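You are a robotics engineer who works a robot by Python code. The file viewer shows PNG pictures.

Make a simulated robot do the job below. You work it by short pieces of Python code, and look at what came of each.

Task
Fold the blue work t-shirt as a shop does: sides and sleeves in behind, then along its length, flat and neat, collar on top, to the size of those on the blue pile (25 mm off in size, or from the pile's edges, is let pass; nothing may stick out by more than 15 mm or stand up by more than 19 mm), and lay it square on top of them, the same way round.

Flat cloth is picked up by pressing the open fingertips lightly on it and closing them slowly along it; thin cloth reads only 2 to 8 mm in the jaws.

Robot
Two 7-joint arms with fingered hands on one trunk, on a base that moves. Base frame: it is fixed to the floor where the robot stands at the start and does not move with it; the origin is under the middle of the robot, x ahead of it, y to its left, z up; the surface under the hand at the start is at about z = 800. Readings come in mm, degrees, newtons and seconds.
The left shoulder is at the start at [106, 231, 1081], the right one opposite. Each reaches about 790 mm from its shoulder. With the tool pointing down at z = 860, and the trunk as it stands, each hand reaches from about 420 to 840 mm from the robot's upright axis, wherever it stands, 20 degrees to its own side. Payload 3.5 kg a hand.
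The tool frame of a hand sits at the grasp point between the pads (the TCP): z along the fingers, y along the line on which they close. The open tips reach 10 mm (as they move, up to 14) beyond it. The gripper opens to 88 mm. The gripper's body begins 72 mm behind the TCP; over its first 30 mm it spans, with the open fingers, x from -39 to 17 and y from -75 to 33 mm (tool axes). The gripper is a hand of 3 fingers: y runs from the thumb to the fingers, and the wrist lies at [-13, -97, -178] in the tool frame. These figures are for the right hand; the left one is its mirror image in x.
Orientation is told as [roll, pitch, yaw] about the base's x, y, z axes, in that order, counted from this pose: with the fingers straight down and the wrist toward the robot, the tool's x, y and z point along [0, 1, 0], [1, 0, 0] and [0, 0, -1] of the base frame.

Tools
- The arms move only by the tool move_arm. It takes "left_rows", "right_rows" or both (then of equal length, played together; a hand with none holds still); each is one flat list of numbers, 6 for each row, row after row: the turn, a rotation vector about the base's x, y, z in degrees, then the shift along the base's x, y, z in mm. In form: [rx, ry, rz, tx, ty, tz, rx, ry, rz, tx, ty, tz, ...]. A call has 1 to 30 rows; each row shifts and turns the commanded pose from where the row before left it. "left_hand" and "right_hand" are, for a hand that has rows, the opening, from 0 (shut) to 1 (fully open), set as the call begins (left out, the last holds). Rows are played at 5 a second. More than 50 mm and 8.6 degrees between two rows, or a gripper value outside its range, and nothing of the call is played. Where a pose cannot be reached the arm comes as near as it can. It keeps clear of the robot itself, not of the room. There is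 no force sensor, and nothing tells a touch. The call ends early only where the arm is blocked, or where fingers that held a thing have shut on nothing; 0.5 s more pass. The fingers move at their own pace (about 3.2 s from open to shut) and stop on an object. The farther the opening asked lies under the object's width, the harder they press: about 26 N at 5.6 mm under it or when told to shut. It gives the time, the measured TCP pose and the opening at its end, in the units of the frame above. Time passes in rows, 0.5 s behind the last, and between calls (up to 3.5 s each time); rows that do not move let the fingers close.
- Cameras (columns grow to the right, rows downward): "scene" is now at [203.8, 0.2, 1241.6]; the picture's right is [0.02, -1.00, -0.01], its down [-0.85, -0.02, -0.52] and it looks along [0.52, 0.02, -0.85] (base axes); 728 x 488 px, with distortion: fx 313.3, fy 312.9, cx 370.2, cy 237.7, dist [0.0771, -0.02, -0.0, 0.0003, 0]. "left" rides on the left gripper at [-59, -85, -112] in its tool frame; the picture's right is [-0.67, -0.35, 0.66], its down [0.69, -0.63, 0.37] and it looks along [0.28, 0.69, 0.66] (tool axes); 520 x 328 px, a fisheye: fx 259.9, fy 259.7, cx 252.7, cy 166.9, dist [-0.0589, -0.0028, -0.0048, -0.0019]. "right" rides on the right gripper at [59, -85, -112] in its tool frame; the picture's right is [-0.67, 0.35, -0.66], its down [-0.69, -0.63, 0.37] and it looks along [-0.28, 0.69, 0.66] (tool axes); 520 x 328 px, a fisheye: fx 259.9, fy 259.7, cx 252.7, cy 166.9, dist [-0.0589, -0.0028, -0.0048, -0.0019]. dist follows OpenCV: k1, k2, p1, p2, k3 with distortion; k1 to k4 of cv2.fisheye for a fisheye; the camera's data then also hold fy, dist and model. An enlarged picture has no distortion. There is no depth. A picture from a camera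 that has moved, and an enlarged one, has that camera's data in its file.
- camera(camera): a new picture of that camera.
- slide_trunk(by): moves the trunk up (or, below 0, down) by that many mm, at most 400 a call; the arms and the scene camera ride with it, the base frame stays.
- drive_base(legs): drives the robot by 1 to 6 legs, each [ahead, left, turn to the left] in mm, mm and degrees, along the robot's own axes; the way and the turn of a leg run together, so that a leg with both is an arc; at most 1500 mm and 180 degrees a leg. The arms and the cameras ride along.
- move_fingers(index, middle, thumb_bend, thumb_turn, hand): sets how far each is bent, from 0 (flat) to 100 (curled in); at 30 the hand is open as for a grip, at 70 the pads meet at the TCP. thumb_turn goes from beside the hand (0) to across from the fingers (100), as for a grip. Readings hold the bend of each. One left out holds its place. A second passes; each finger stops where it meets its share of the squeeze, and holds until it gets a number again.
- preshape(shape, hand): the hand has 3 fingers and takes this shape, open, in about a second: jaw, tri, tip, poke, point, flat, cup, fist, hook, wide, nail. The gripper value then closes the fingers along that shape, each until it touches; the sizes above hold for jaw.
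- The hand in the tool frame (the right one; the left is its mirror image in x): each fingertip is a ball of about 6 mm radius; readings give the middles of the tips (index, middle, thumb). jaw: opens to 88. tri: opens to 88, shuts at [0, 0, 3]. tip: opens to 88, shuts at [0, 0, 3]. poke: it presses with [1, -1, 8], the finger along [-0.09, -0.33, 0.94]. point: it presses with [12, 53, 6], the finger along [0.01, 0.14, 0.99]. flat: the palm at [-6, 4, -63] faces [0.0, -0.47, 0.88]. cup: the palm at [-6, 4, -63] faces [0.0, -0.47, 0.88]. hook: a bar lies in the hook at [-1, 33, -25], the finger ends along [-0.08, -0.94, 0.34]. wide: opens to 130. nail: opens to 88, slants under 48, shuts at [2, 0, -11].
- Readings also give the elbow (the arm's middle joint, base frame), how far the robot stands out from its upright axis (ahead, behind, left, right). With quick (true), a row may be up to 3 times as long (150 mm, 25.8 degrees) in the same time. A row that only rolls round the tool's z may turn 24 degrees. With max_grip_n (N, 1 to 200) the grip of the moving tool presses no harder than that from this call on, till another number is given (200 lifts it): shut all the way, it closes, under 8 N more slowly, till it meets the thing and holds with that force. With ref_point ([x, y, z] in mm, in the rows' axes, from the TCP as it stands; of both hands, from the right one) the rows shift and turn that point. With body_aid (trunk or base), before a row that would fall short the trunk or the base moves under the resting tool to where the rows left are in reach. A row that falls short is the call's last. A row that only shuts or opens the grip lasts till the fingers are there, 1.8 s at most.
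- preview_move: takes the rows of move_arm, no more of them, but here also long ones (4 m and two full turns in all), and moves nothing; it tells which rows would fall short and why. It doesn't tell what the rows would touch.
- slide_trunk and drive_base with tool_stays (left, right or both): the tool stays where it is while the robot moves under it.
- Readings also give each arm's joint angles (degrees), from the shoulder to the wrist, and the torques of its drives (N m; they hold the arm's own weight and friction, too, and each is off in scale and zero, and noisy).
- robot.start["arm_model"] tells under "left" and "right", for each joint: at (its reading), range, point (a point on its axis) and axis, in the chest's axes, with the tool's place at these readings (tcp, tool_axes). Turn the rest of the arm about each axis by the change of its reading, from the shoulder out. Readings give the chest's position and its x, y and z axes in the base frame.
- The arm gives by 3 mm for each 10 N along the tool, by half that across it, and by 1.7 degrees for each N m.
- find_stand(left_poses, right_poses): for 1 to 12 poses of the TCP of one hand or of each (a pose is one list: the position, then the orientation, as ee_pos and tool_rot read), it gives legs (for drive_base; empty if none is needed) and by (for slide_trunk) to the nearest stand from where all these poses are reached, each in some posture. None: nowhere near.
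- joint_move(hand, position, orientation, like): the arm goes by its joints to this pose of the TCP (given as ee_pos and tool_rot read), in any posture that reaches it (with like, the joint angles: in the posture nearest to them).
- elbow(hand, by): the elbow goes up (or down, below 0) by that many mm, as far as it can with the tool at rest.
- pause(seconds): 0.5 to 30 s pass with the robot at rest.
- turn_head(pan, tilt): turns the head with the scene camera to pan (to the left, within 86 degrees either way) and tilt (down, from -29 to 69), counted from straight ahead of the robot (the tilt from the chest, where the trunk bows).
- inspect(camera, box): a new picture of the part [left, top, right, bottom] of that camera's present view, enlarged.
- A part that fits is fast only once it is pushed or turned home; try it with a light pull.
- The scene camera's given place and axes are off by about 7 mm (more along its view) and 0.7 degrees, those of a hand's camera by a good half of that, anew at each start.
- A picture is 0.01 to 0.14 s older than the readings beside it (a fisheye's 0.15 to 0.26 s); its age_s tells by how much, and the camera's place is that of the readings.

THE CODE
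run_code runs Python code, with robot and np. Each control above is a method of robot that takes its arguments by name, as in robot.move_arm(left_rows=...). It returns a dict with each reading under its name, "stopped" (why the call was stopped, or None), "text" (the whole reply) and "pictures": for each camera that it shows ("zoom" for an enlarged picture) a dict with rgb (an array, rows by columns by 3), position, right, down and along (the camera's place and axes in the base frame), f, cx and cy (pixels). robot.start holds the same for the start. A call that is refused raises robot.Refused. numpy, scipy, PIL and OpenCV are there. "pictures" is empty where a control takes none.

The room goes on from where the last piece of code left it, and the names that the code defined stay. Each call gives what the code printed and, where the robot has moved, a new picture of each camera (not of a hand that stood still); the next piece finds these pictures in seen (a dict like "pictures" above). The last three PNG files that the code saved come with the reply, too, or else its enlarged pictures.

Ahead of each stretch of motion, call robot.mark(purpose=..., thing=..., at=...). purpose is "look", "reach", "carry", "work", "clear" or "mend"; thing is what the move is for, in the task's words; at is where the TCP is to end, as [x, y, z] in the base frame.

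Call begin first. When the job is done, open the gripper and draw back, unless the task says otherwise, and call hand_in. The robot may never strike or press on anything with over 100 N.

Request:
begin()

```text
The code runs in /workdir/runs/start0.
clock: 0.0
left_ee_pos: [559.1, -46.8, 1114.3]
left_tool_rot: [0.1, 0.1, 0.1]
left_gripper_width: 87.7
left_shape: jaw
left_bend: [30.0, 30.0, 30.0, 97.0]
left_fingertips: [[-5.8, 50.0, 2.7], [9.2, 50.3, 2.3], [0.0, -49.0, 0.5]]
left_joint angles: [123.0, 31.5, -61.9, 79.2, 114.2, -122.4, 113.6]
left_joint torques: [12.79, 4.57, 6.07, -1.55, -0.19, -0.05, 0.14]
left_elbow: [385.0, 228.0, 1197.0]
right_ee_pos: [412.5, -384.6, 1081.1]
right_tool_rot: [0.1, 0.1, -0.1]
right_gripper_width: 87.6
right_shape: jaw
right_bend: [30.0, 30.0, 30.0, 97.0]
right_fingertips: [[5.2, 49.5, 1.2], [-8.3, 49.7, 2.9], [-0.1, -50.4, 1.3]]
right_joint angles: [61.4, 138.0, -32.8, 123.2, 136.6, -63.2, 40.1]
right_joint torques: [2.21, 7.99, 3.08, -3.08, -0.1, 0.33, 0.02]
right_elbow: [33.0, -466.0, 1248.0]
trunk travel left (down, up): [-148.0, 306.0]
robot x, y, heading: [-1.3, 2.4, -0.0]
stands out: [620.0, 230.0, 300.0, 540.0]
chest position: [47.4, -1.6, 1065.1]
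chest axes: [[0.9688, 0.0004, -0.2477], [0.0, 1.0, 0.0015], [0.2477, -0.0014, 0.9688]]
head pan, tilt: [1.4, 44.2]
at 0 s; pictures: scene, right, left
```

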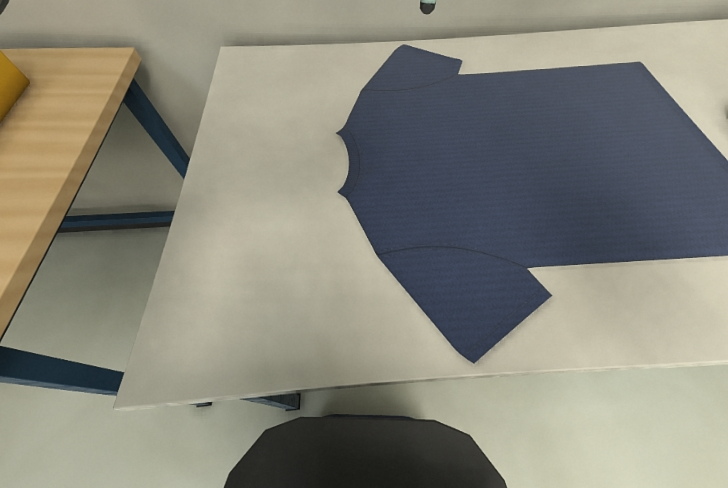

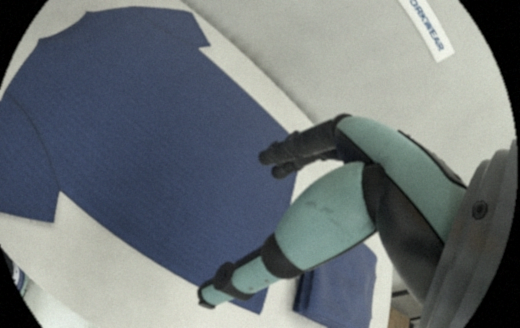

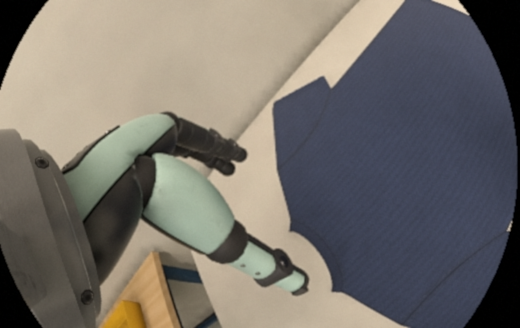

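```python
import json
s=robot.start
for k,v in s.items():
    if k=='pictures':
        for c,p in v.items():
            print(c,{kk:(vv if kk!='rgb' else vv.shape) for kk,vv in p.items()})
    elif k!='text': print(k,v)
print([m for m in dir(robot) if not m.startswith('_')])
```

```text
stopped None
clock 0.0
left_ee_pos [559.1, -46.8, 1114.3]
left_tool_rot [0.1, 0.1, 0.1]
left_gripper_width 87.7
left_shape jaw
left_bend [30.0, 30.0, 30.0, 97.0]
left_fingertips [[-5.8, 50.0, 2.7], [9.2, 50.3, 2.3], [0.0, -49.0, 0.5]]
left_joint angles [123.0, 31.5, -61.9, 79.2, 114.2, -122.4, 113.6]
left_joint torques [12.79, 4.57, 6.07, -1.55, -0.19, -0.05, 0.14]
left_elbow [385.0, 228.0, 1197.0]
right_ee_pos [412.5, -384.6, 1081.1]
right_tool_rot [0.1, 0.1, -0.1]
right_gripper_width 87.6
right_shape jaw
right_bend [30.0, 30.0, 30.0, 97.0]
right_fingertips [[5.2, 49.5, 1.2], [-8.3, 49.7, 2.9], [-0.1, -50.4, 1.3]]
right_joint angles [61.4, 138.0, -32.8, 123.2, 136.6, -63.2, 40.1]
right_joint torques [2.21, 7.99, 3.08, -3.08, -0.1, 0.33, 0.02]
right_elbow [33.0, -466.0, 1248.0]
trunk travel left (down, up) [-148.0, 306.0]
robot x, y, heading [-1.3, 2.4, -0.0]
stands out [620.0, 230.0, 300.0, 540.0]
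chest position [47.4, -1.6, 1065.1]
chest axes [[0.9688, 0.0004, -0.2477], [0.0, 1.0, 0.0015], [0.2477, -0.0014, 0.9688]]
head pan, tilt [1.4, 44.2]
scene {'position': array([2.0380e+02, 2.0000e-01, 1.2416e+03]), 'right': array([ 0.0229, -0.9997, -0.0073]), 'down': array([-0.8528, -0.0157, -0.522 ]), 'along': array([ 0.5217,  0.0182, -0.8529]), 'f': 313.3, 'cx': 370.2, 'cy': 237.7, 'fy': 312.9, 'dist': array([ 0.0771, -0.02  , -0.    ,  0.0003,  0.    ]), 'model': 'radial', 'age_s': 0.043, 'rgb': (488, 728, 3)}
right {'position': array([ 327.1, -325.9, 1192.8]), 'right': array([ 0.3483, -0.6721,  0.6534]), 'down': array([-0.6316, -0.6833, -0.3661]), 'along': array([ 0.6926, -0.2852, -0.6625]), 'f': 259.9, 'cx': 252.7, 'cy': 166.9, 'fy': 259.7, 'dist': array([-0.0589, -0.0028, -0.0048, -0.0019]), 'model': 'fisheye', 'age_s': 0.214, 'rgb': (328, 520, 3)}
left {'position': array([ 474.5, -105.9, 1226.4]), 'right': array([-0.3495, -0.6687, -0.6562]), 'down': array([-0.6302,  0.6861, -0.3636]), 'along': array([ 0.6933,  0.2865, -0.6612]), 'f': 259.9, 'cx': 252.7, 'cy': 166.9, 'fy': 259.7, 'dist': array([-0.0589, -0.0028, -0.0048, -0.0019]), 'model': 'fisheye', 'age_s': 0.174, 'rgb': (328, 520, 3)}
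arm_model {'left': {'at': [122.99, 31.52, -61.93, 79.19, 114.21, -122.38, 113.61], 'range': [[-66.0, 170.0], [-23.0, 147.0], [-147.0, 147.0], [2.0, 144.0], [-164.0, 164.0], [-164.0, 164.0], [-172.0, 172.0]], 'point': [[36.3, 174.6, 0.3], [52.9, 232.9, 29.7], [126.1, 240.2, 82.0], [294.9, 229.4, 211.1], [325.5, 151.3, 257.7], [340.9, -30.6, 324.5], [384.0, -30.6, 290.3]], 'axis': [[0.0006, -0.9558, -0.2942], [-0.5472, -0.2465, 0.7998], [-0.8108, -0.0812, -0.5797], [0.5807, -0.2369, -0.7789], [-0.0792, 0.9357, -0.3437], [-0.8858, 0.3458, -0.3096], [-0.7822, 0.0008, 0.6231]], 'slides': [False, False, False, False, False, False, False], 'tcp': [479.2, -43.5, 176.6], 'tool_axes': [[-0.0005, 1.0, -0.0019], [0.9683, 0.001, 0.2497], [0.2497, -0.0017, -0.9683]]}, 'right': {'at': [61.35, 138.03, -32.83, 123.23, 136.65, -63.16, 40.11], 'range': [[-66.0, 170.0], [-23.0, 147.0], [-147.0, 147.0], [2.0, 144.0], [-164.0, 164.0], [-164.0, 164.0], [-172.0, 172.0]], 'point': [[36.1, -171.5, 0.8], [53.6, -235.8, 10.8], [12.7, -303.2, 54.9], [-59.1, -463.9, 174.5], [27.4, -454.9, 215.0], [207.1, -393.8, 256.7], [250.1, -393.9, 222.4]], 'axis': [[-0.0013, -0.9549, 0.2969], [-0.4767, -0.2604, -0.8396], [-0.4518, -0.7468, 0.4881], [-0.3752, 0.6554, 0.6555], [0.9246, 0.3147, 0.2145], [0.7378, -0.6634, 0.125], [0.782, -0.0018, -0.6233]], 'slides': [False, False, False, False, False, False, False], 'tcp': [345.3, -381.4, 108.6], 'tool_axes': [[0.0016, 1.0, -0.0008], [0.9684, -0.0014, 0.2494], [0.2494, -0.0012, -0.9684]]}}
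['Refused', 'start']
at 0 s; pictures: none, as the robot has not moved
```

```python
import cv2, numpy as np
from PIL import Image
def save(p,name,scale=1):
    im=p['rgb'] if isinstance(p,dict) else p
    im=np.asarray(im).astype(np.uint8)
    if scale!=1: im=cv2.resize(im,None,fx=scale,fy=scale,interpolation=cv2.INTER_CUBIC)
    Image.fromarray(im).save(name)
def Rm(p): return np.array([p['right'],p['down'],p['along']],float)
def Km(p): return np.array([[p['f'],0,p['cx']],[0,p.get('fy',p['f']),p['cy']],[0,0,1.]])
def rays(p,uv):
    uv=np.array(uv,float).reshape(-1,1,2)
    K=Km(p); m=p.get('model'); d=p.get('dist')
    if m=='fisheye': n=cv2.fisheye.undistortPoints(uv,K,np.array(d,float).reshape(4,1))
    elif d is not None: n=cv2.undistortPointsIter(uv,K,np.array(d,float),None,None,(3,50,1e-9))
    else: n=cv2.undistortPoints(uv,K,None)
    n=n.reshape(-1,2); v=np.c_[n,np.ones(len(n))]@Rm(p)
    return v/np.linalg.norm(v,axis=1)[:,None]
def px2w(p,uv,z=800):
    v=rays(p,uv); o=np.array(p['position'],float)
    t=(z-o[2])/v[:,2]
    return o+v*t[:,None]
def w2px(p,P):
    P=np.array(P,float).reshape(-1,3); c=(P-np.array(p['position']))@Rm(p).T
    K=Km(p); m=p.get('model'); d=p.get('dist')
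    x=c[:,0]/c[:,2]; y=c[:,1]/c[:,2]
    if m=='fisheye':
        r=np.hypot(c[:,0],c[:,1]); th=np.arctan2(r,c[:,2]); t2=th*th
        td=th*(1+d[0]*t2+d[1]*t2**2+d[2]*t2**3+d[3]*t2**4)
        s=td/np.maximum(r,1e-9); x=c[:,0]*s; y=c[:,1]*s
        bad=th>1.35
    else:
        bad=c[:,2]<=0
        if d is not None:
            r2=x*x+y*y; k=1+d[0]*r2+d[1]*r2**2+d[4]*r2**3
            bad=bad|(r2>2.6)
            x,y=x*k+2*d[2]*x*y+d[3]*(r2+2*x*x), y*k+d[2]*(r2+2*y*y)+2*d[3]*x*y
    uv=np.c_[K[0,0]*x+K[0,2],K[1,1]*y+K[1,2]]
    uv[bad]=-1e4
    return uv
def ortho(p,x0,x1,y0,y1,z=800,s=1.0,grid=50,name=None,gain=1.0):
    # top view: up = +x, left = +y
    xs=np.arange(x1,x0,-1/s); ys=np.arange(y1,y0,-1/s)
    X,Y=np.meshgrid(xs,ys,indexing='ij')
    uv=w2px(p,np.c_[X.ravel(),Y.ravel(),np.full(X.size,z)]).astype(np.float32)
    im=cv2.remap(np.asarray(p['rgb']).astype(np.uint8),uv[:,0].reshape(X.shape),uv[:,1].reshape(X.shape),cv2.INTER_CUBIC)
    im=np.clip(im*float(gain),0,255).astype(np.uint8)
    if grid:
        ov=im.copy()
        for x in range(int(np.ceil(x0/grid))*grid,int(x1),grid):
            r=int(round((x1-x)*s)); cv2.line(ov,(0,r),(im.shape[1],r),(255,255,0),1)
        for y in range(int(np.ceil(y0/grid))*grid,int(y1),grid):
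            c=int(round((y1-y)*s)); cv2.line(ov,(c,0),(c,im.shape[0]),(255,255,0),1)
        im=cv2.addWeighted(ov,0.25,im,0.75,0)
        for x in range(int(np.ceil(x0/grid))*grid,int(x1),grid):
            cv2.putText(im,str(x),(2,int((x1-x)*s)-2),0,0.4,(255,0,0),1)
        for y in range(int(np.ceil(y0/grid))*grid,int(y1),grid):
            cv2.putText(im,str(y),(int((y1-y)*s)-12,12),0,0.35,(255,0,0),1)
    if name: Image.fromarray(im).save(name)
    return im
P0=robot.start['pictures']
robot.mark(purpose='look',thing='blue pile and blue work t-shirt',at=[412.5,-384.6,1081.1])
r=robot.turn_head(pan=-45,tilt=35)
print(r['text'])
```

```text
clock: 1.5
left_ee_pos: [559.1, -46.8, 1114.1]
left_tool_rot: [0.1, 0.1, 0.1]
left_gripper_width: 87.7
left_shape: jaw
left_bend: [30.0, 30.0, 30.0, 97.0]
left_fingertips: [[-5.8, 50.0, 2.7], [9.2, 50.3, 2.3], [0.0, -49.0, 0.5]]
left_joint angles: [123.0, 31.5, -62.0, 79.1, 114.3, -122.4, 113.6]
left_joint torques: [13.09, 4.41, 5.88, -1.47, -0.17, -0.04, 0.11]
left_elbow: [385.0, 227.0, 1197.0]
right_ee_pos: [412.8, -384.6, 1081.3]
right_tool_rot: [0.2, 0.2, -0.1]
right_gripper_width: 87.7
right_shape: jaw
right_bend: [30.0, 30.0, 30.0, 97.0]
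right_fingertips: [[5.2, 49.5, 1.2], [-8.3, 49.7, 2.9], [-0.1, -50.4, 1.3]]
right_joint angles: [61.2, 137.9, -32.7, 123.1, 136.7, -63.3, 40.1]
right_joint torques: [2.43, 8.09, 3.05, -3.03, -0.1, 0.34, 0.02]
right_elbow: [34.0, -466.0, 1248.0]
trunk travel left (down, up): [-148.0, 306.0]
robot x, y, heading: [-1.3, 2.4, -0.0]
stands out: [620.0, 230.0, 300.0, 540.0]
chest position: [47.4, -1.6, 1065.1]
chest axes: [[0.9688, 0.0004, -0.2477], [0.0, 1.0, 0.0015], [0.2477, -0.0015, 0.9688]]
head pan, tilt: [-44.9, 35.0]
at 2 s; pictures: scene
```

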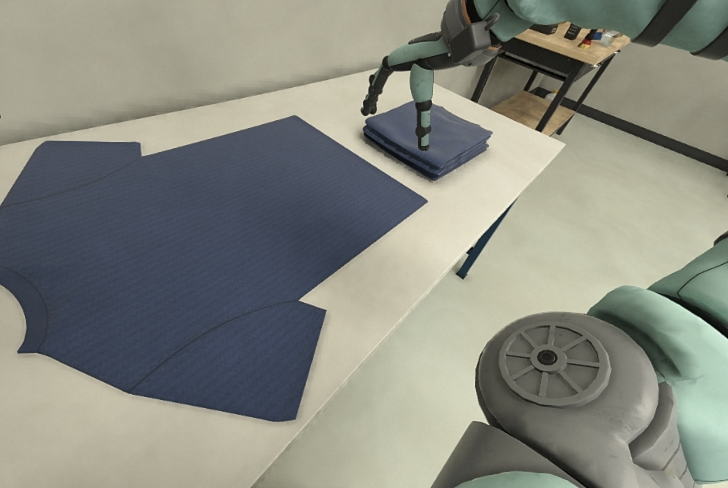

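```python
P1=seen['scene']
print({k:v for k,v in P1.items() if k!='rgb'})
ortho(P0['scene'],150,1150,-700,500,s=0.9,name='o0.png',gain=1.2)
ortho(P1,150,1150,-1300,200,s=0.9,name='o1.png',gain=1.2)
z=robot.inspect(camera='scene',box=[350,85,510,195])
Z1=z['pictures']['zoom']; print({k:v for k,v in Z1.items() if k!='rgb'},Z1['rgb'].shape)
save(Z1,'z1.png')
```

```text
{'position': array([ 187.5,  -68.7, 1260.8]), 'right': array([-0.6834, -0.7091,  0.1737]), 'down': array([-0.5967,  0.4055, -0.6924]), 'along': array([ 0.4206, -0.5768, -0.7003]), 'f': 313.3, 'cx': 370.2, 'cy': 237.7, 'fy': 312.9, 'dist': array([ 0.0771, -0.02  , -0.    ,  0.0003,  0.    ]), 'model': 'radial', 'age_s': 0.046}
{'position': array([ 187.5,  -68.7, 1260.8]), 'right': array([-0.6834, -0.7091,  0.1737]), 'down': array([-0.5967,  0.4055, -0.6924]), 'along': array([ 0.4206, -0.5768, -0.7003]), 'f': 1404.8, 'cx': 100.5, 'cy': 674.1, 'age_s': 0.046} (485, 728, 3)
at 2 s; pictures: o0.png, o1.png, z1.png
```

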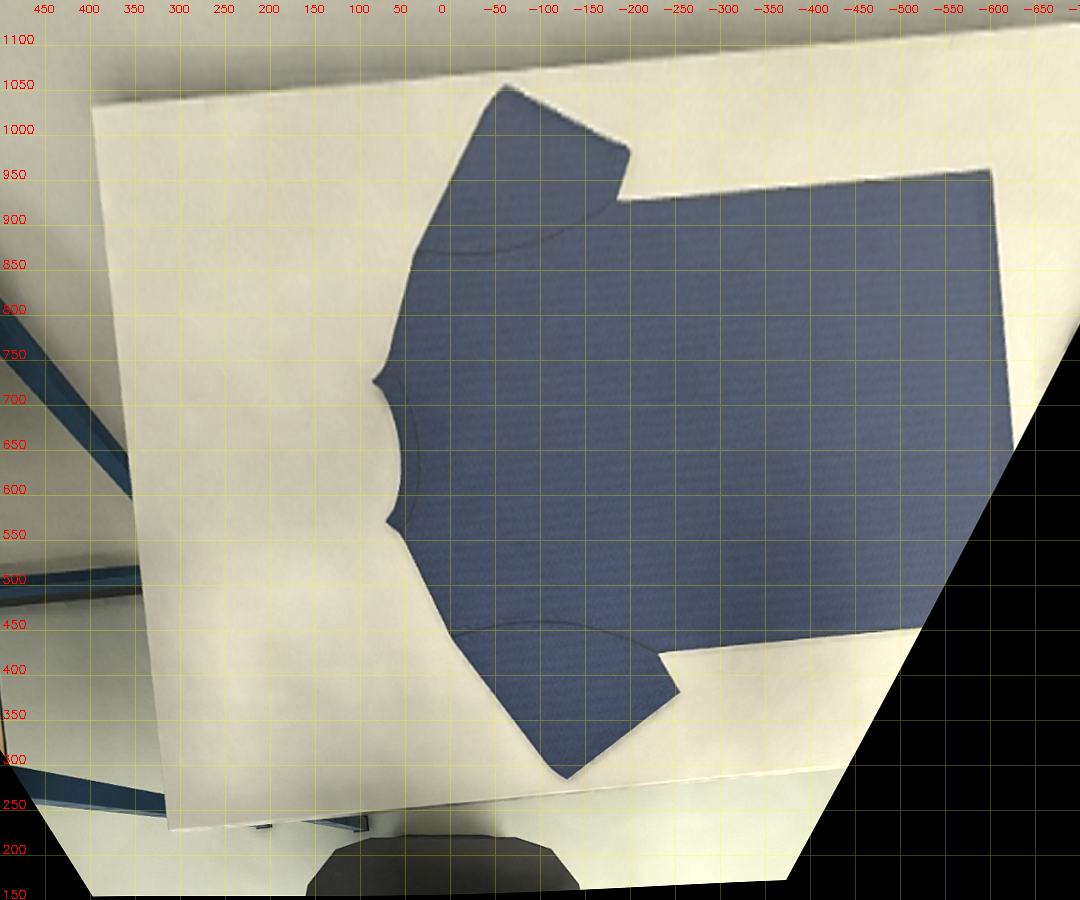

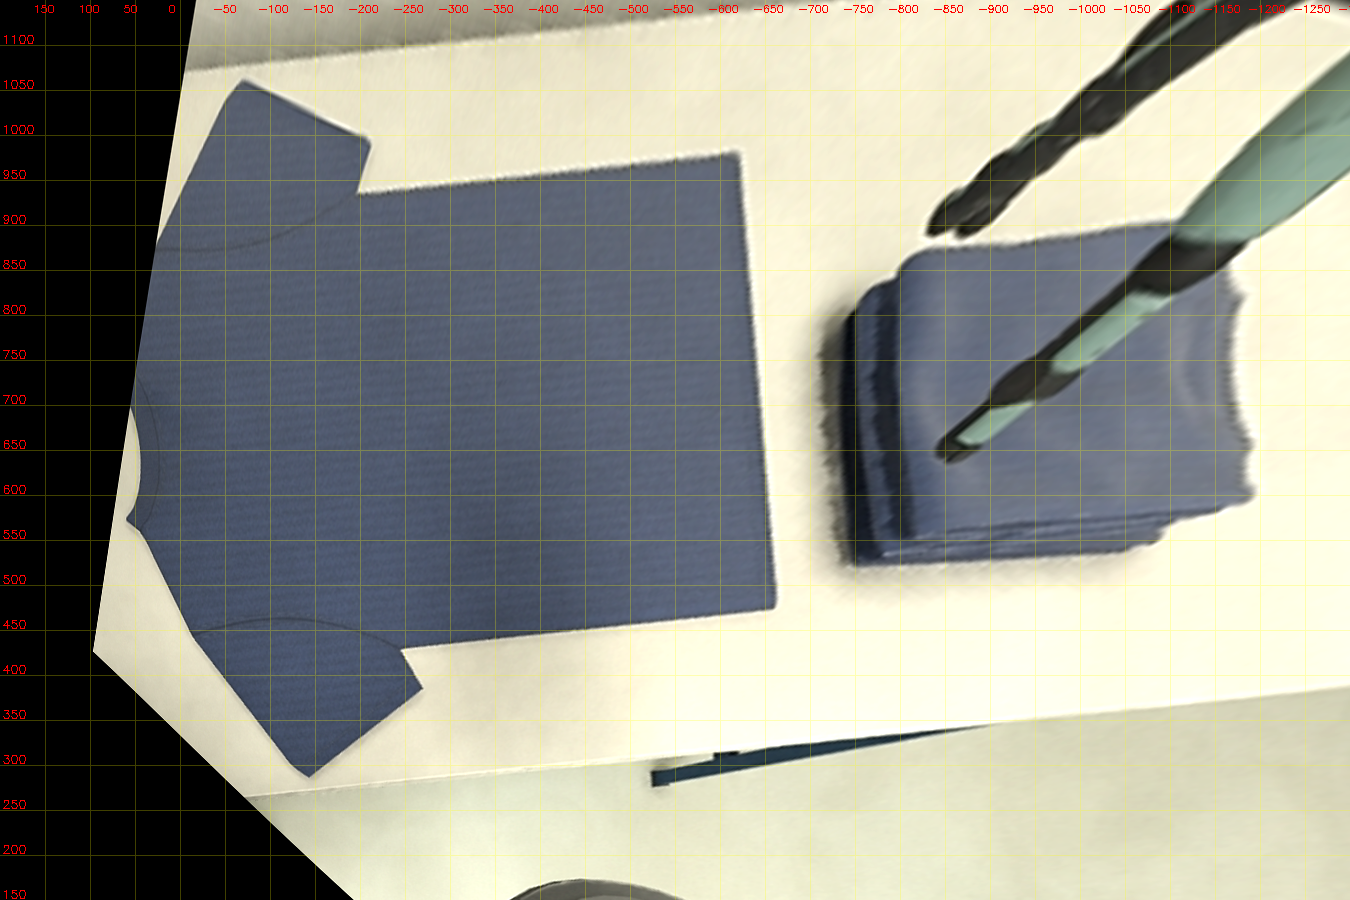

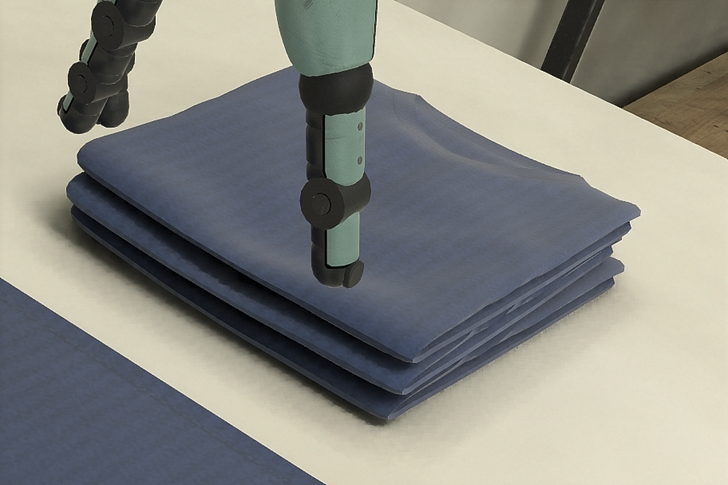

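```python
z=robot.inspect(camera='scene',box=[0,250,150,370]); Zc=z['pictures']['zoom']; save(np.clip(Zc['rgb']*1.6,0,255),'a.png')
z=robot.inspect(camera='scene',box=[410,90,500,150]); Zp=z['pictures']['zoom']; save(np.clip(Zp['rgb']*1.5,0,255),'b.png')
z=robot.inspect(camera='right',box=[270,225,420,328]); Zr=z['pictures']['zoom']; save(np.clip(Zr['rgb']*1.3,0,255),'c.png')
print({k:v for k,v in Zr.items() if k!='rgb'})
```

```text
{'position': array([ 327.6, -326. , 1193.1]), 'right': array([ 0.349 , -0.6728,  0.6524]), 'down': array([-0.632 , -0.6829, -0.3661]), 'along': array([ 0.6919, -0.2846, -0.6636]), 'f': 552.0, 'cx': -37.6, 'cy': -71.9, 'age_s': 0.218}
at 2 s; pictures: a.png, b.png, c.png
```

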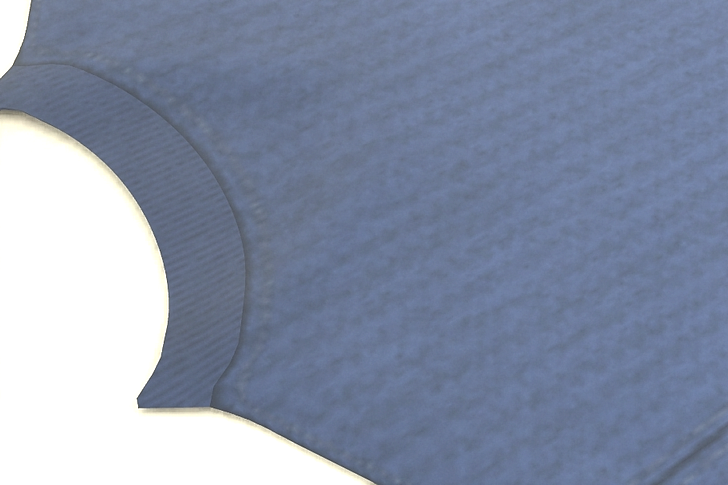

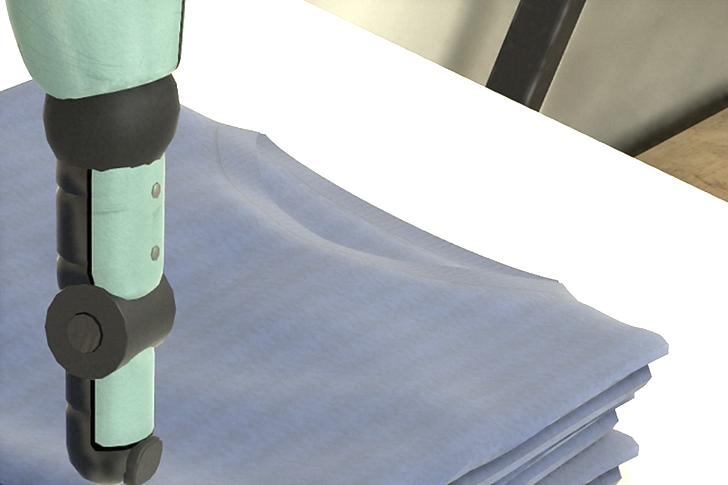

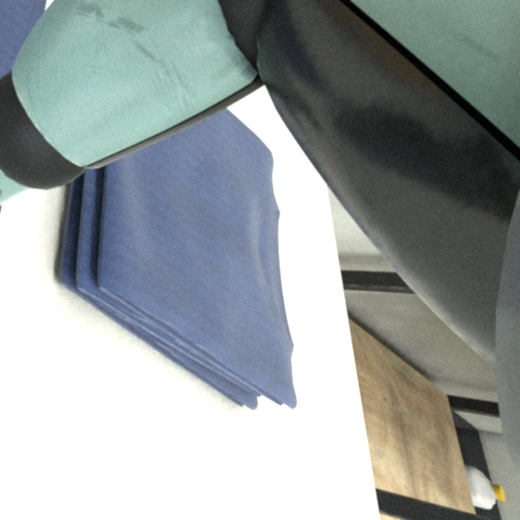

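```python
R0=robot.camera(camera='right')['pictures']['right']; L0=robot.camera(camera='left')['pictures']['left']
ortho(R0,150,1150,-1300,200,s=0.9,name='a.png',gain=1.1)
ortho(L0,150,1150,-800,500,s=0.9,name='b.png',gain=1.1)
save(P1,'c.png',2)
```

```text
at 2 s; pictures: a.png, b.png, c.png
```

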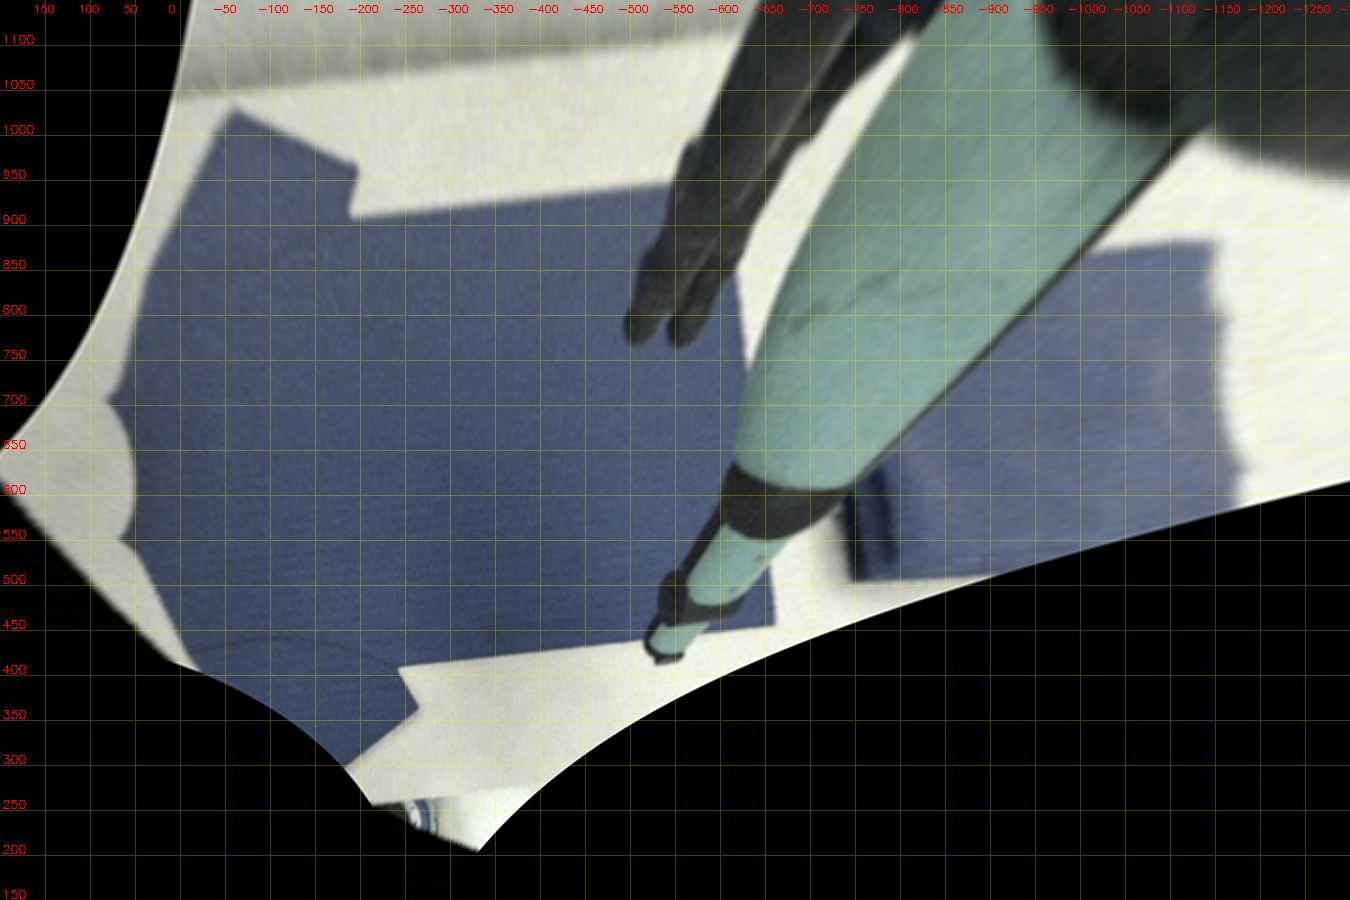

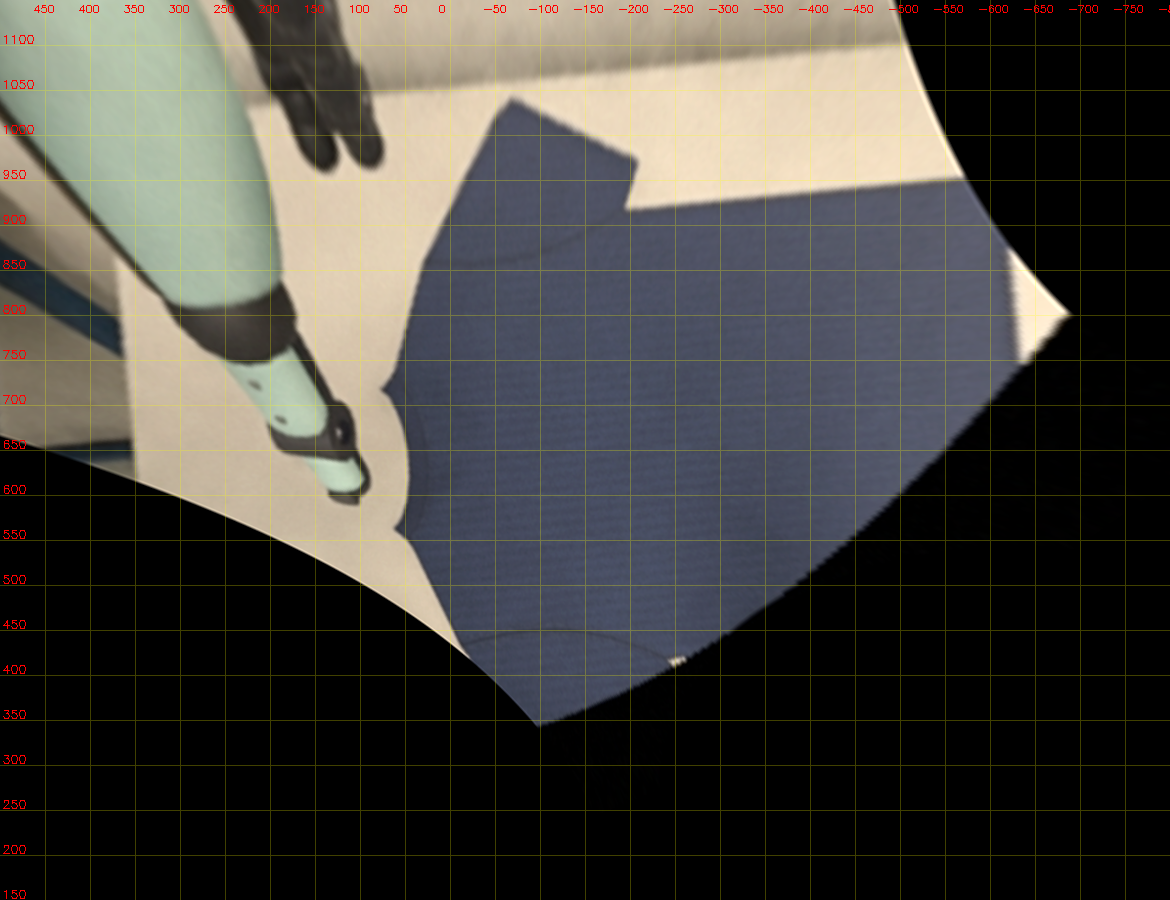

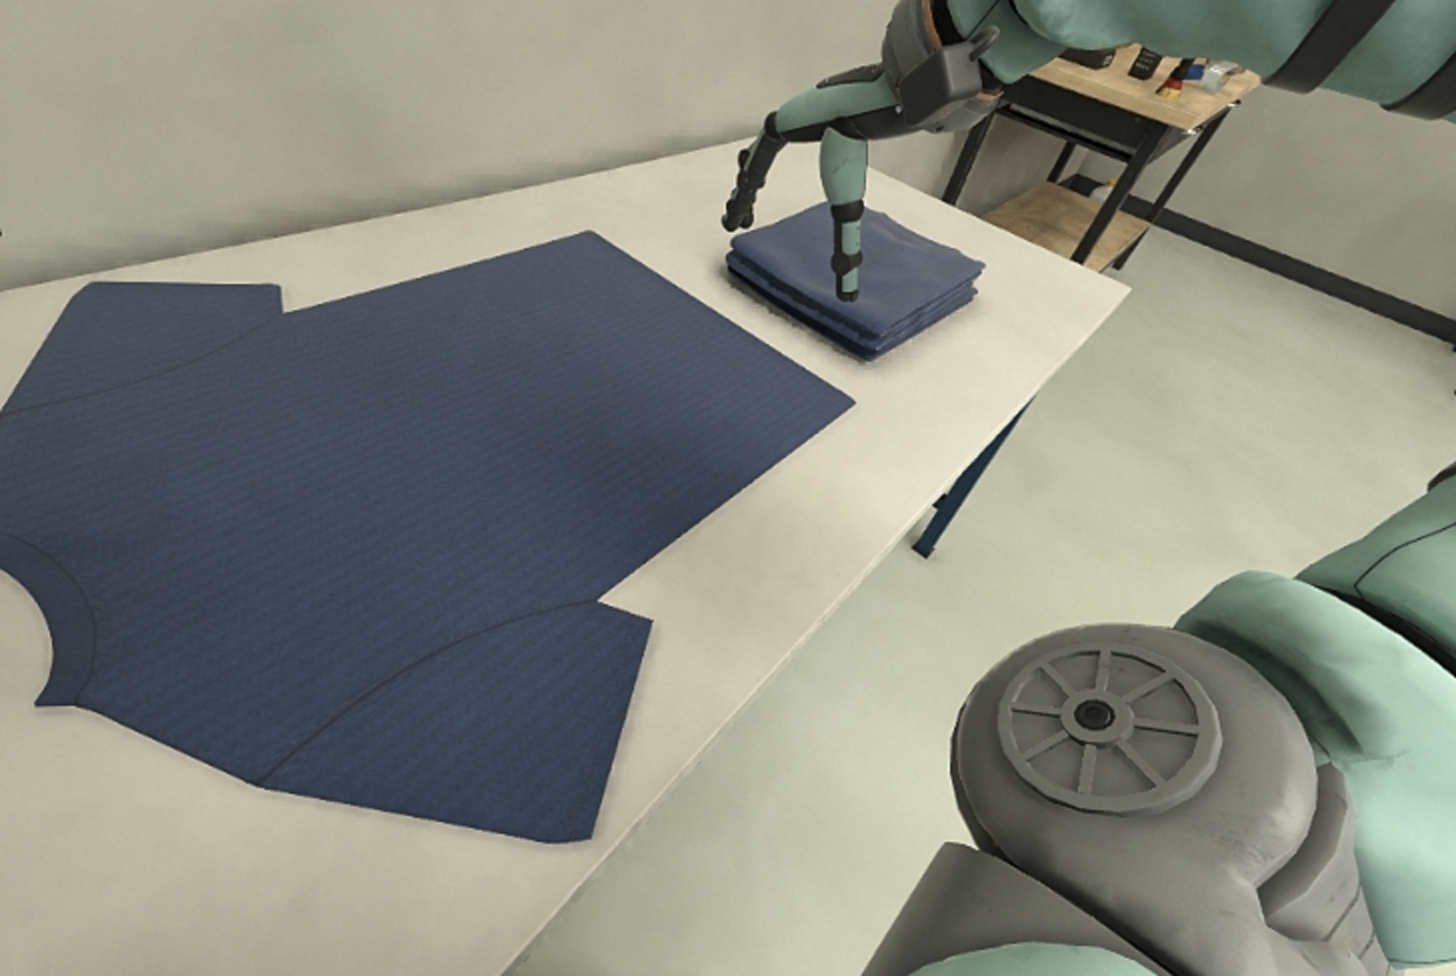

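```python
from scipy.spatial.transform import Rotation as Rot
B0=np.array([[0,1,0],[1,0,0],[0,0,-1.]]).T  # columns: tool x,y,z
def toolR(rpy): return Rot.from_euler('xyz',rpy,degrees=True).as_matrix()@B0
def tips(r,h):
    return np.array(r[h+'_ee_pos'])+np.array(r[h+'_fingertips'])@toolR(r[h+'_tool_rot']).T
def draw(p,pts,name=None,gain=1.0,scale=1,rad=None):
    im=np.clip(np.asarray(p['rgb'])*float(gain),0,255).astype(np.uint8).copy()
    if scale!=1: im=cv2.resize(im,None,fx=scale,fy=scale,interpolation=cv2.INTER_CUBIC)
    for P,q in zip(np.array(pts).reshape(-1,3),w2px(p,pts)):
        q=(q+0.5)*scale-0.5
        if abs(q).max()<5000:
            cv2.circle(im,(int(round(q[0])),int(round(q[1]))),2,(255,0,0),-1)
            if rad:
                d=np.linalg.norm(P-p['position']); cv2.circle(im,(int(round(q[0])),int(round(q[1]))),int(rad*p['f']*scale/d),(255,255,0),1)
    if name: Image.fromarray(im).save(name)
    return im
st=r
Zs=robot.inspect(camera='scene',box=[350,80,450,160])['pictures']['zoom']
Zrh=robot.inspect(camera='right',box=[170,130,330,320])['pictures']['zoom']
Zlh=robot.inspect(camera='left',box=[180,120,340,310])['pictures']['zoom']
draw(Zs,tips(st,'right'),'a.png',1.5,1.5,6); draw(Zrh,tips(st,'right'),'b.png',1.5,2,6); draw(Zlh,tips(st,'left'),'c.png',1.5,2,6)
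for Z,h in((Zs,'right'),(Zrh,'right'),(Zlh,'left')): print(w2px(Z,tips(st,h)),Z['rgb'].shape)
```

```text
[[185.96232636 202.75788775]
 [227.25722818 199.07318729]
 [553.32386646 417.09354627]] (485, 728, 3)
[[297.97544026  65.25712327]
 [322.34378487  96.56714915]
 [154.90328595 393.19174177]] (520, 520, 3)
[[213.05238953  95.00586294]
 [180.25816326 127.44365205]
 [351.68881666 423.96135916]] (520, 520, 3)
at 2 s; pictures: a.png, b.png, c.png
```

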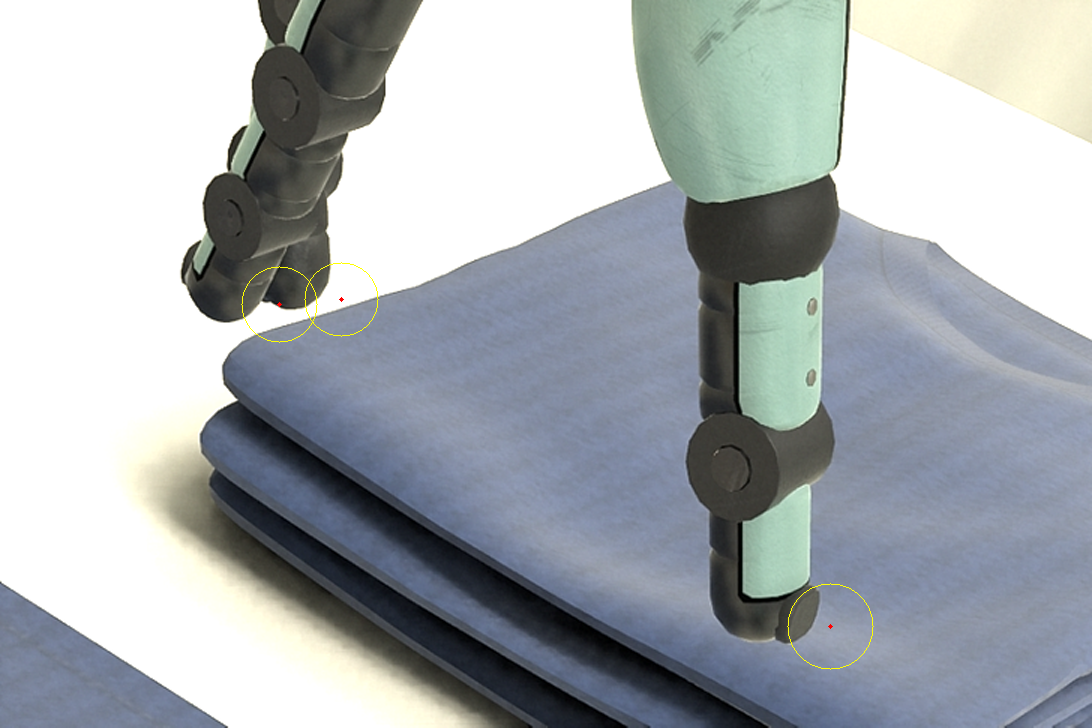

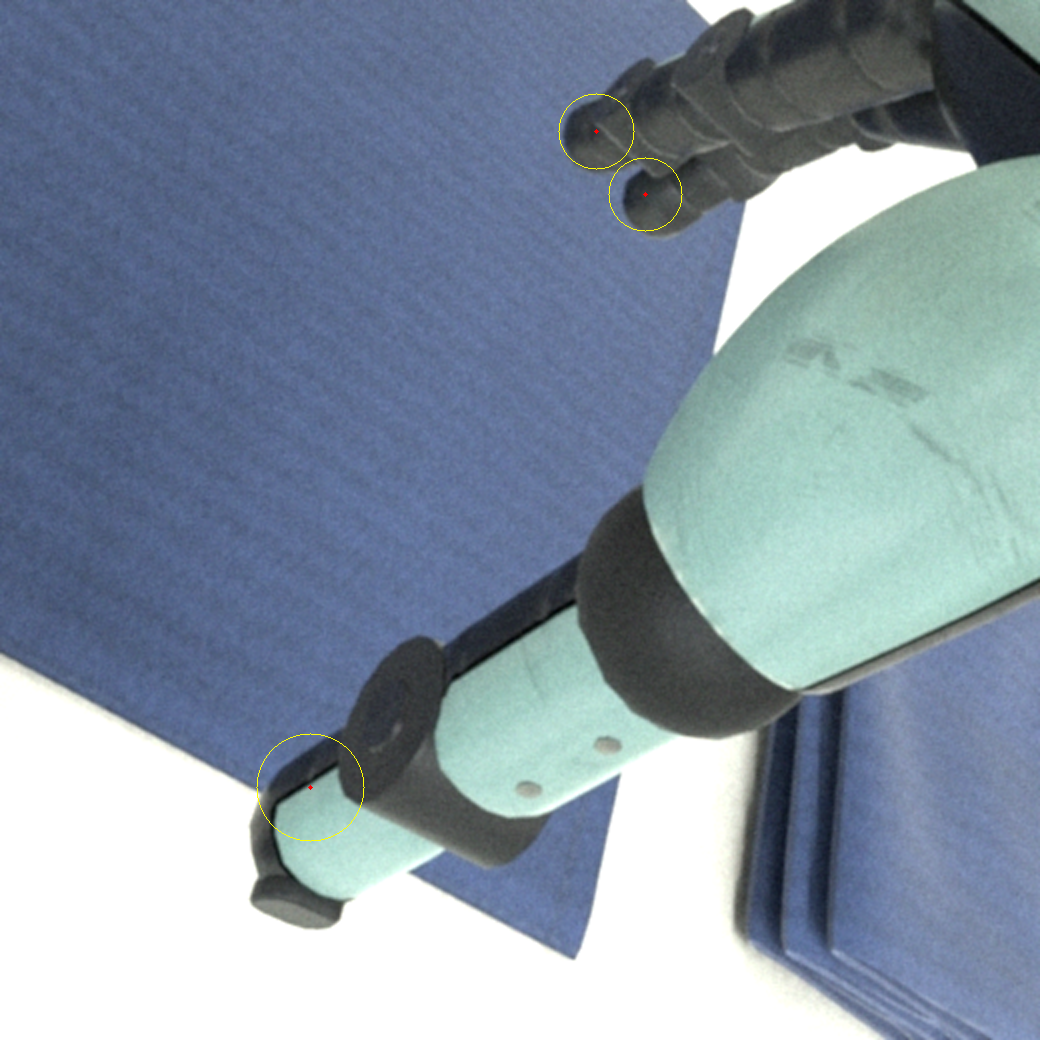

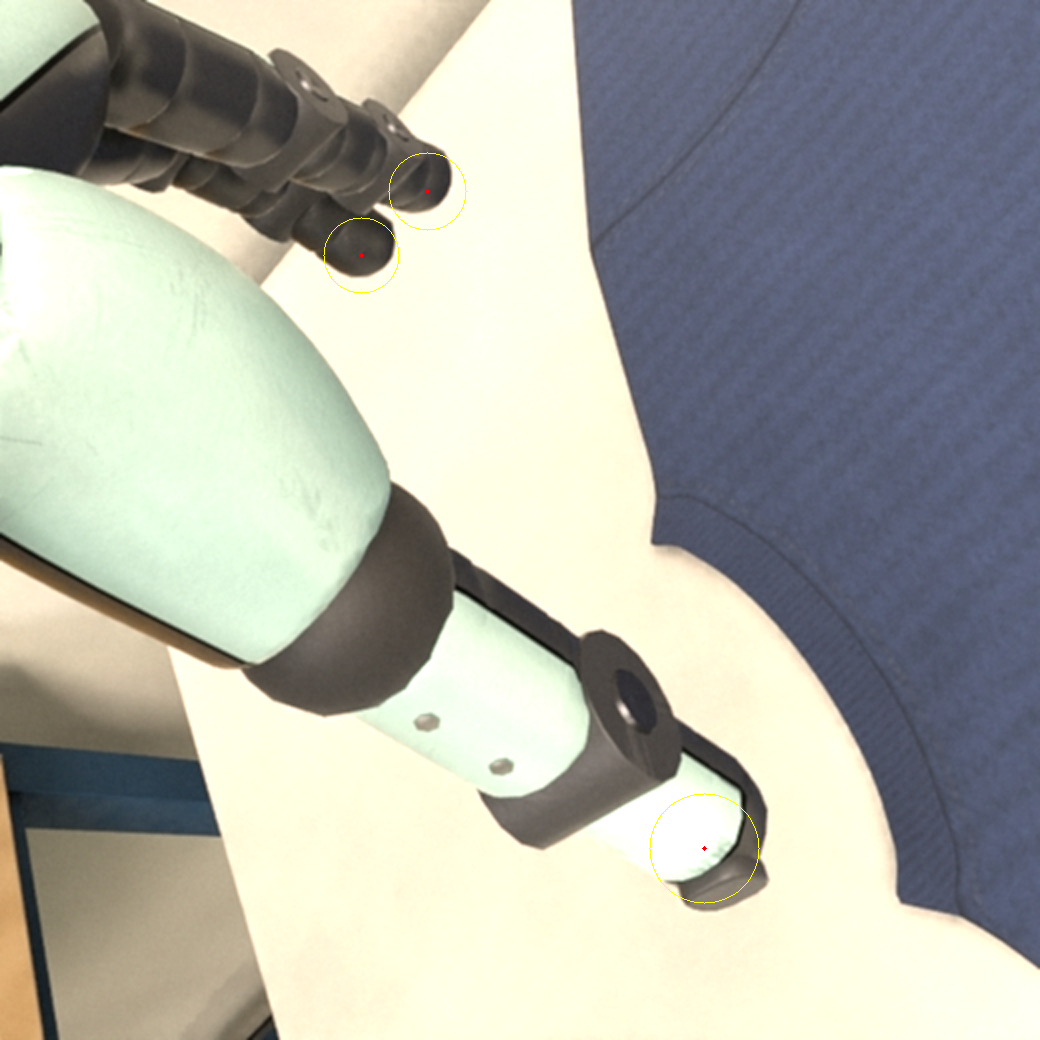

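```python
from scipy.optimize import least_squares
CAL={'scene':np.zeros(6),'left':np.zeros(6),'right':np.zeros(6)}
def corr(p,c,cal=None):
    d=(CAL if cal is None else cal)[c]
    q=dict(p); R=Rm(p)
    u,_,vt=np.linalg.svd(R); R=u@vt
    q['position']=np.array(p['position'])+d[:3]@R
    R2=Rot.from_rotvec(np.radians(d[3:])).as_matrix().T@R
    q['right'],q['down'],q['along']=R2
    return q
def o2px(p,y1,cr,x1=1150,s=0.9,z=800): return w2px(p,[[x1-cr[1]/s,y1-cr[0]/s,z]])[0]
OBS=[] # (pic,cam,name,uv,sigma)
def addo(p,c,y1,d,sg=0.8):
    for k,v in d.items(): OBS.append((p,c,k,o2px(p,y1,v),sg))
addo(P0['scene'],'scene',500,dict(ft=(506,85),fl=(631,148),fa=(616,202),fh=(991,169),fc=(372,381),nc=(385,521),na=(658,654),nl=(680,692),nt=(567,779)))
addo(P1,'scene',200,dict(ft=(243,79),fl=(372,143),fa=(357,194),fh=(739,151),nh=(777,608),nc=(126,519),na=(401,650),nl=(423,688),nt=(309,777)))
addo(R0,'right',200,dict(ft=(234,108),fl=(359,166),fa=(349,218),nh=(776,625),fc=(106,399),nc=(118,540),na=(398,668),nl=(419,708)))
addo(L0,'left',500,dict(ft=(512,98),fl=(639,160),fa=(625,209),fc=(380,388),nc=(393,528),na=(668,660)))
FIX=[]
for Z,c,h,sc,uvs,sg in((Zs,'scene','right',1.5,[(225,284),(293,272),(755,597)],5),(Zrh,'right','right',2,[(600,132),(659,201),(303,828)],4),(Zlh,'left','left',2,[(416,178),(359,241),(714,815)],4)):
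    for P,uv in zip(tips(st,h),uvs): FIX.append((Z,c,P,(np.array(uv)+.5)/sc-.5,sg))
names=sorted({o[2] for o in OBS})
def unpack(x): return {'scene':x[:6],'left':x[6:12],'right':x[12:18]},x[18],dict(zip(names,x[19:].reshape(-1,2)))
def res(x):
    cal,h,pts=unpack(x); o=[]
    for p,c,k,uv,sg in OBS: o+=list((w2px(corr(p,c,cal),[*pts[k],h])[0]-uv)/sg)
    for p,c,P,uv,sg in FIX: o+=list((w2px(corr(p,c,cal),P)[0]-uv)/sg)
    o+=list(cal['scene']/[4,4,7,.5,.5,.5])+list(cal['left']/[2.5,2.5,4,.3,.3,.3])+list(cal['right']/[2.5,2.5,4,.3,.3,.3])+[(h-803)/10]
    return np.array(o)
x0=np.r_[np.zeros(18),800,np.concatenate([px2w(*[(o[0],o[3]) for o in OBS if o[2]==k][0])[0,:2] for k in names])]
sol=least_squares(res,x0); cal,h,pts=unpack(sol.x)
np.set_printoptions(precision=1,suppress=True,linewidth=160)
print({k:np.round(v,2).tolist() for k,v in cal.items()},h); print(pts); print(sol.fun)
print(np.sqrt(np.diag(np.linalg.inv(sol.jac.T@sol.jac))))
CAL=cal
```

```text
{'scene': [5.51, 1.72, -10.53, -0.72, 0.31, -0.14], 'left': [-0.77, 1.71, -1.88, -0.13, 0.22, 0.02], 'right': [-0.58, -1.36, 5.31, -0.16, 0.21, 0.57]} 803.3158825281774
{'fa': array([ 909.1, -193. ]), 'fc': array([712.6,  76.9]), 'fh': array([ 948.9, -609.2]), 'fl': array([ 964.1, -208.5]), 'ft': array([1032.7,  -68.9]), 'na': array([ 412.5, -241.9]), 'nc': array([558.4,  63.1]), 'nh': array([ 455.5, -656.2]), 'nl': array([ 369.7, -266.1]), 'nt': array([ 272.3, -139.4])}
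[-0.8  0.1  0.2  0.8  0.4 -0.3 -0.1 -0.3  0.3 -0.4  0.2  0.1  0.3 -0.  -0.3  0.4 -0.4  0.5  0.3  0.4 -0.9  0.1 -0.1  0.1  0.2  0.4 -0.2  0.1  0.   0.1 -0.1
 -0.3  0.1  0.1 -0.1 -0.5  0.4  0.2  0.6  1.1 -0.1 -0.3  0.1  0.1 -0.2 -0.3  0.7 -0.3 -0.8 -0.4  0.6 -0.1 -0.2 -0.4 -0.1 -0.1  0.2  0.2  0.1  0.2 -0.   0.4
  0.5 -0.3  0.4 -0.8 -0.4  0.1  0.9  0.  -0.3  0.3 -1.4 -0.3  0.6  0.2  1.4 -0.1  0.4  0.1 -1.3  0.3  1.4  0.4 -1.5 -1.4  0.6 -0.3 -0.3  0.7 -0.5 -0.4  0.7
  0.1 -0.2 -0.5  1.3 -0.5  0.7  1.9  0. ]
[1.2 1.3 0.8 0.1 0.1 0.1 0.8 0.9 1.5 0.2 0.2 0.2 0.8 0.9 1.3 0.2 0.2 0.1 2.2 4.  1.6 2.6 1.6 5.  3.8 4.5 1.7 4.9 1.8 1.3 1.1 1.8 1.2 2.2 3.4 1.3 1.2 1.  1. ]
at 2 s; pictures: none, as the robot has not moved
```

```python
def tri(obs):
    A=np.zeros((3,3));b=np.zeros(3);L=[]
    for p,c,uv in obs:
        q=corr(p,c); v=rays(q,[uv])[0]; M=np.eye(3)-np.outer(v,v); A+=M; b+=M@q['position']; L.append((M,q['position']))
    X=np.linalg.solve(A,b); return X,[round(float(np.linalg.norm(M@(X-o))),1) for M,o in L]
print('top near left',tri([(Z1,'scene',(413,361)),(Zr,'right',(99,289))]))
print('mid near left',tri([(Z1,'scene',(402,394)),(Zr,'right',(77,289))]))
print('bot near left',tri([(Z1,'scene',(387,421)),(Zr,'right',(62,285))]))
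print('top near right',tri([(Z1,'scene',(640,213)),(Zr,'right',(296,406))]))
print('collar near',tri([(Zp,'scene',(559,281)),(Zr,'right',(293,348))]))
print('collar far',tri([(Zp,'scene',(262,133)),(Zr,'right',(279,212))]))
for z in (800,805,840,845,850,855):
    print(z,px2w(corr(Z1,'scene'),[(387,421),(72,215),(413,361),(78,160),(640,213)],z)[:,:2].ravel(),px2w(corr(Zr,'right'),[(272,157)],z)[:,:2])
print(pts)
for L,R in (([[1000,-70,805,0,0,0]],[[930,-580,805,0,0,0]]),([[900,-30,805,0,0,0]],[[930,-580,805,0,0,0]]),([[430,-70,805,0,0,0]],[[470,-600,805,0,0,0]])):
    try: print(robot.find_stand(left_poses=L,right_poses=R)['text'])
    except Exception as e: print(e)
```

```text
top near left (array([ 498.2, -740.8,  846.1]), [0.7, 0.7])
mid near left (array([ 496.1, -739.1,  824.7]), [0.6, 0.6])
bot near left (array([ 504.4, -752.5,  794.4]), [1.2, 1.2])
top near right (array([  541.4, -1102.9,   831.3]), [1.6, 1.6])
collar near (array([  589.7, -1084.4,   841.2]), [1.0, 1.0])
collar far (array([  761.8, -1115.3,   820.7]), [0.1, 0.1])
800 [  501.3  -743.3   772.8  -732.4   533.5  -813.7   829.3  -791.6   566.9 -1173.3] [[  866.  -1147.1]]
805 [  497.8  -736.    766.4  -725.3   529.7  -805.7   822.4  -783.8   562.8 -1161.5] [[  859.1 -1136.6]]
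840 [  473.7  -685.4   722.   -675.4   503.1  -749.8   773.7  -729.5   533.7 -1078.6] [[  811.2 -1062.9]]
845 [  470.2  -678.1   715.6  -668.3   499.3  -741.8   766.7  -721.8   529.6 -1066.8] [[  804.3 -1052.3]]
850 [  466.8  -670.9   709.3  -661.2   495.6  -733.8   759.7  -714.    525.4 -1055. ] [[  797.5 -1041.8]]
855 [  463.3  -663.6   702.9  -654.    491.8  -725.8   752.8  -706.3   521.2 -1043.1] [[  790.6 -1031.3]]
{'fa': array([ 909.1, -193. ]), 'fc': array([712.6,  76.9]), 'fh': array([ 948.9, -609.2]), 'fl': array([ 964.1, -208.5]), 'ft': array([1032.7,  -68.9]), 'na': array([ 412.5, -241.9]), 'nc': array([558.4,  63.1]), 'nh': array([ 455.5, -656.2]), 'nl': array([ 369.7, -266.1]), 'nt': array([ 272.3, -139.4])}
legs: None
by: None
legs: [[225.0, -525.0, 0.0]]
by: 0.0
legs: []
by: 0.0
at 2 s; pictures: scene
```

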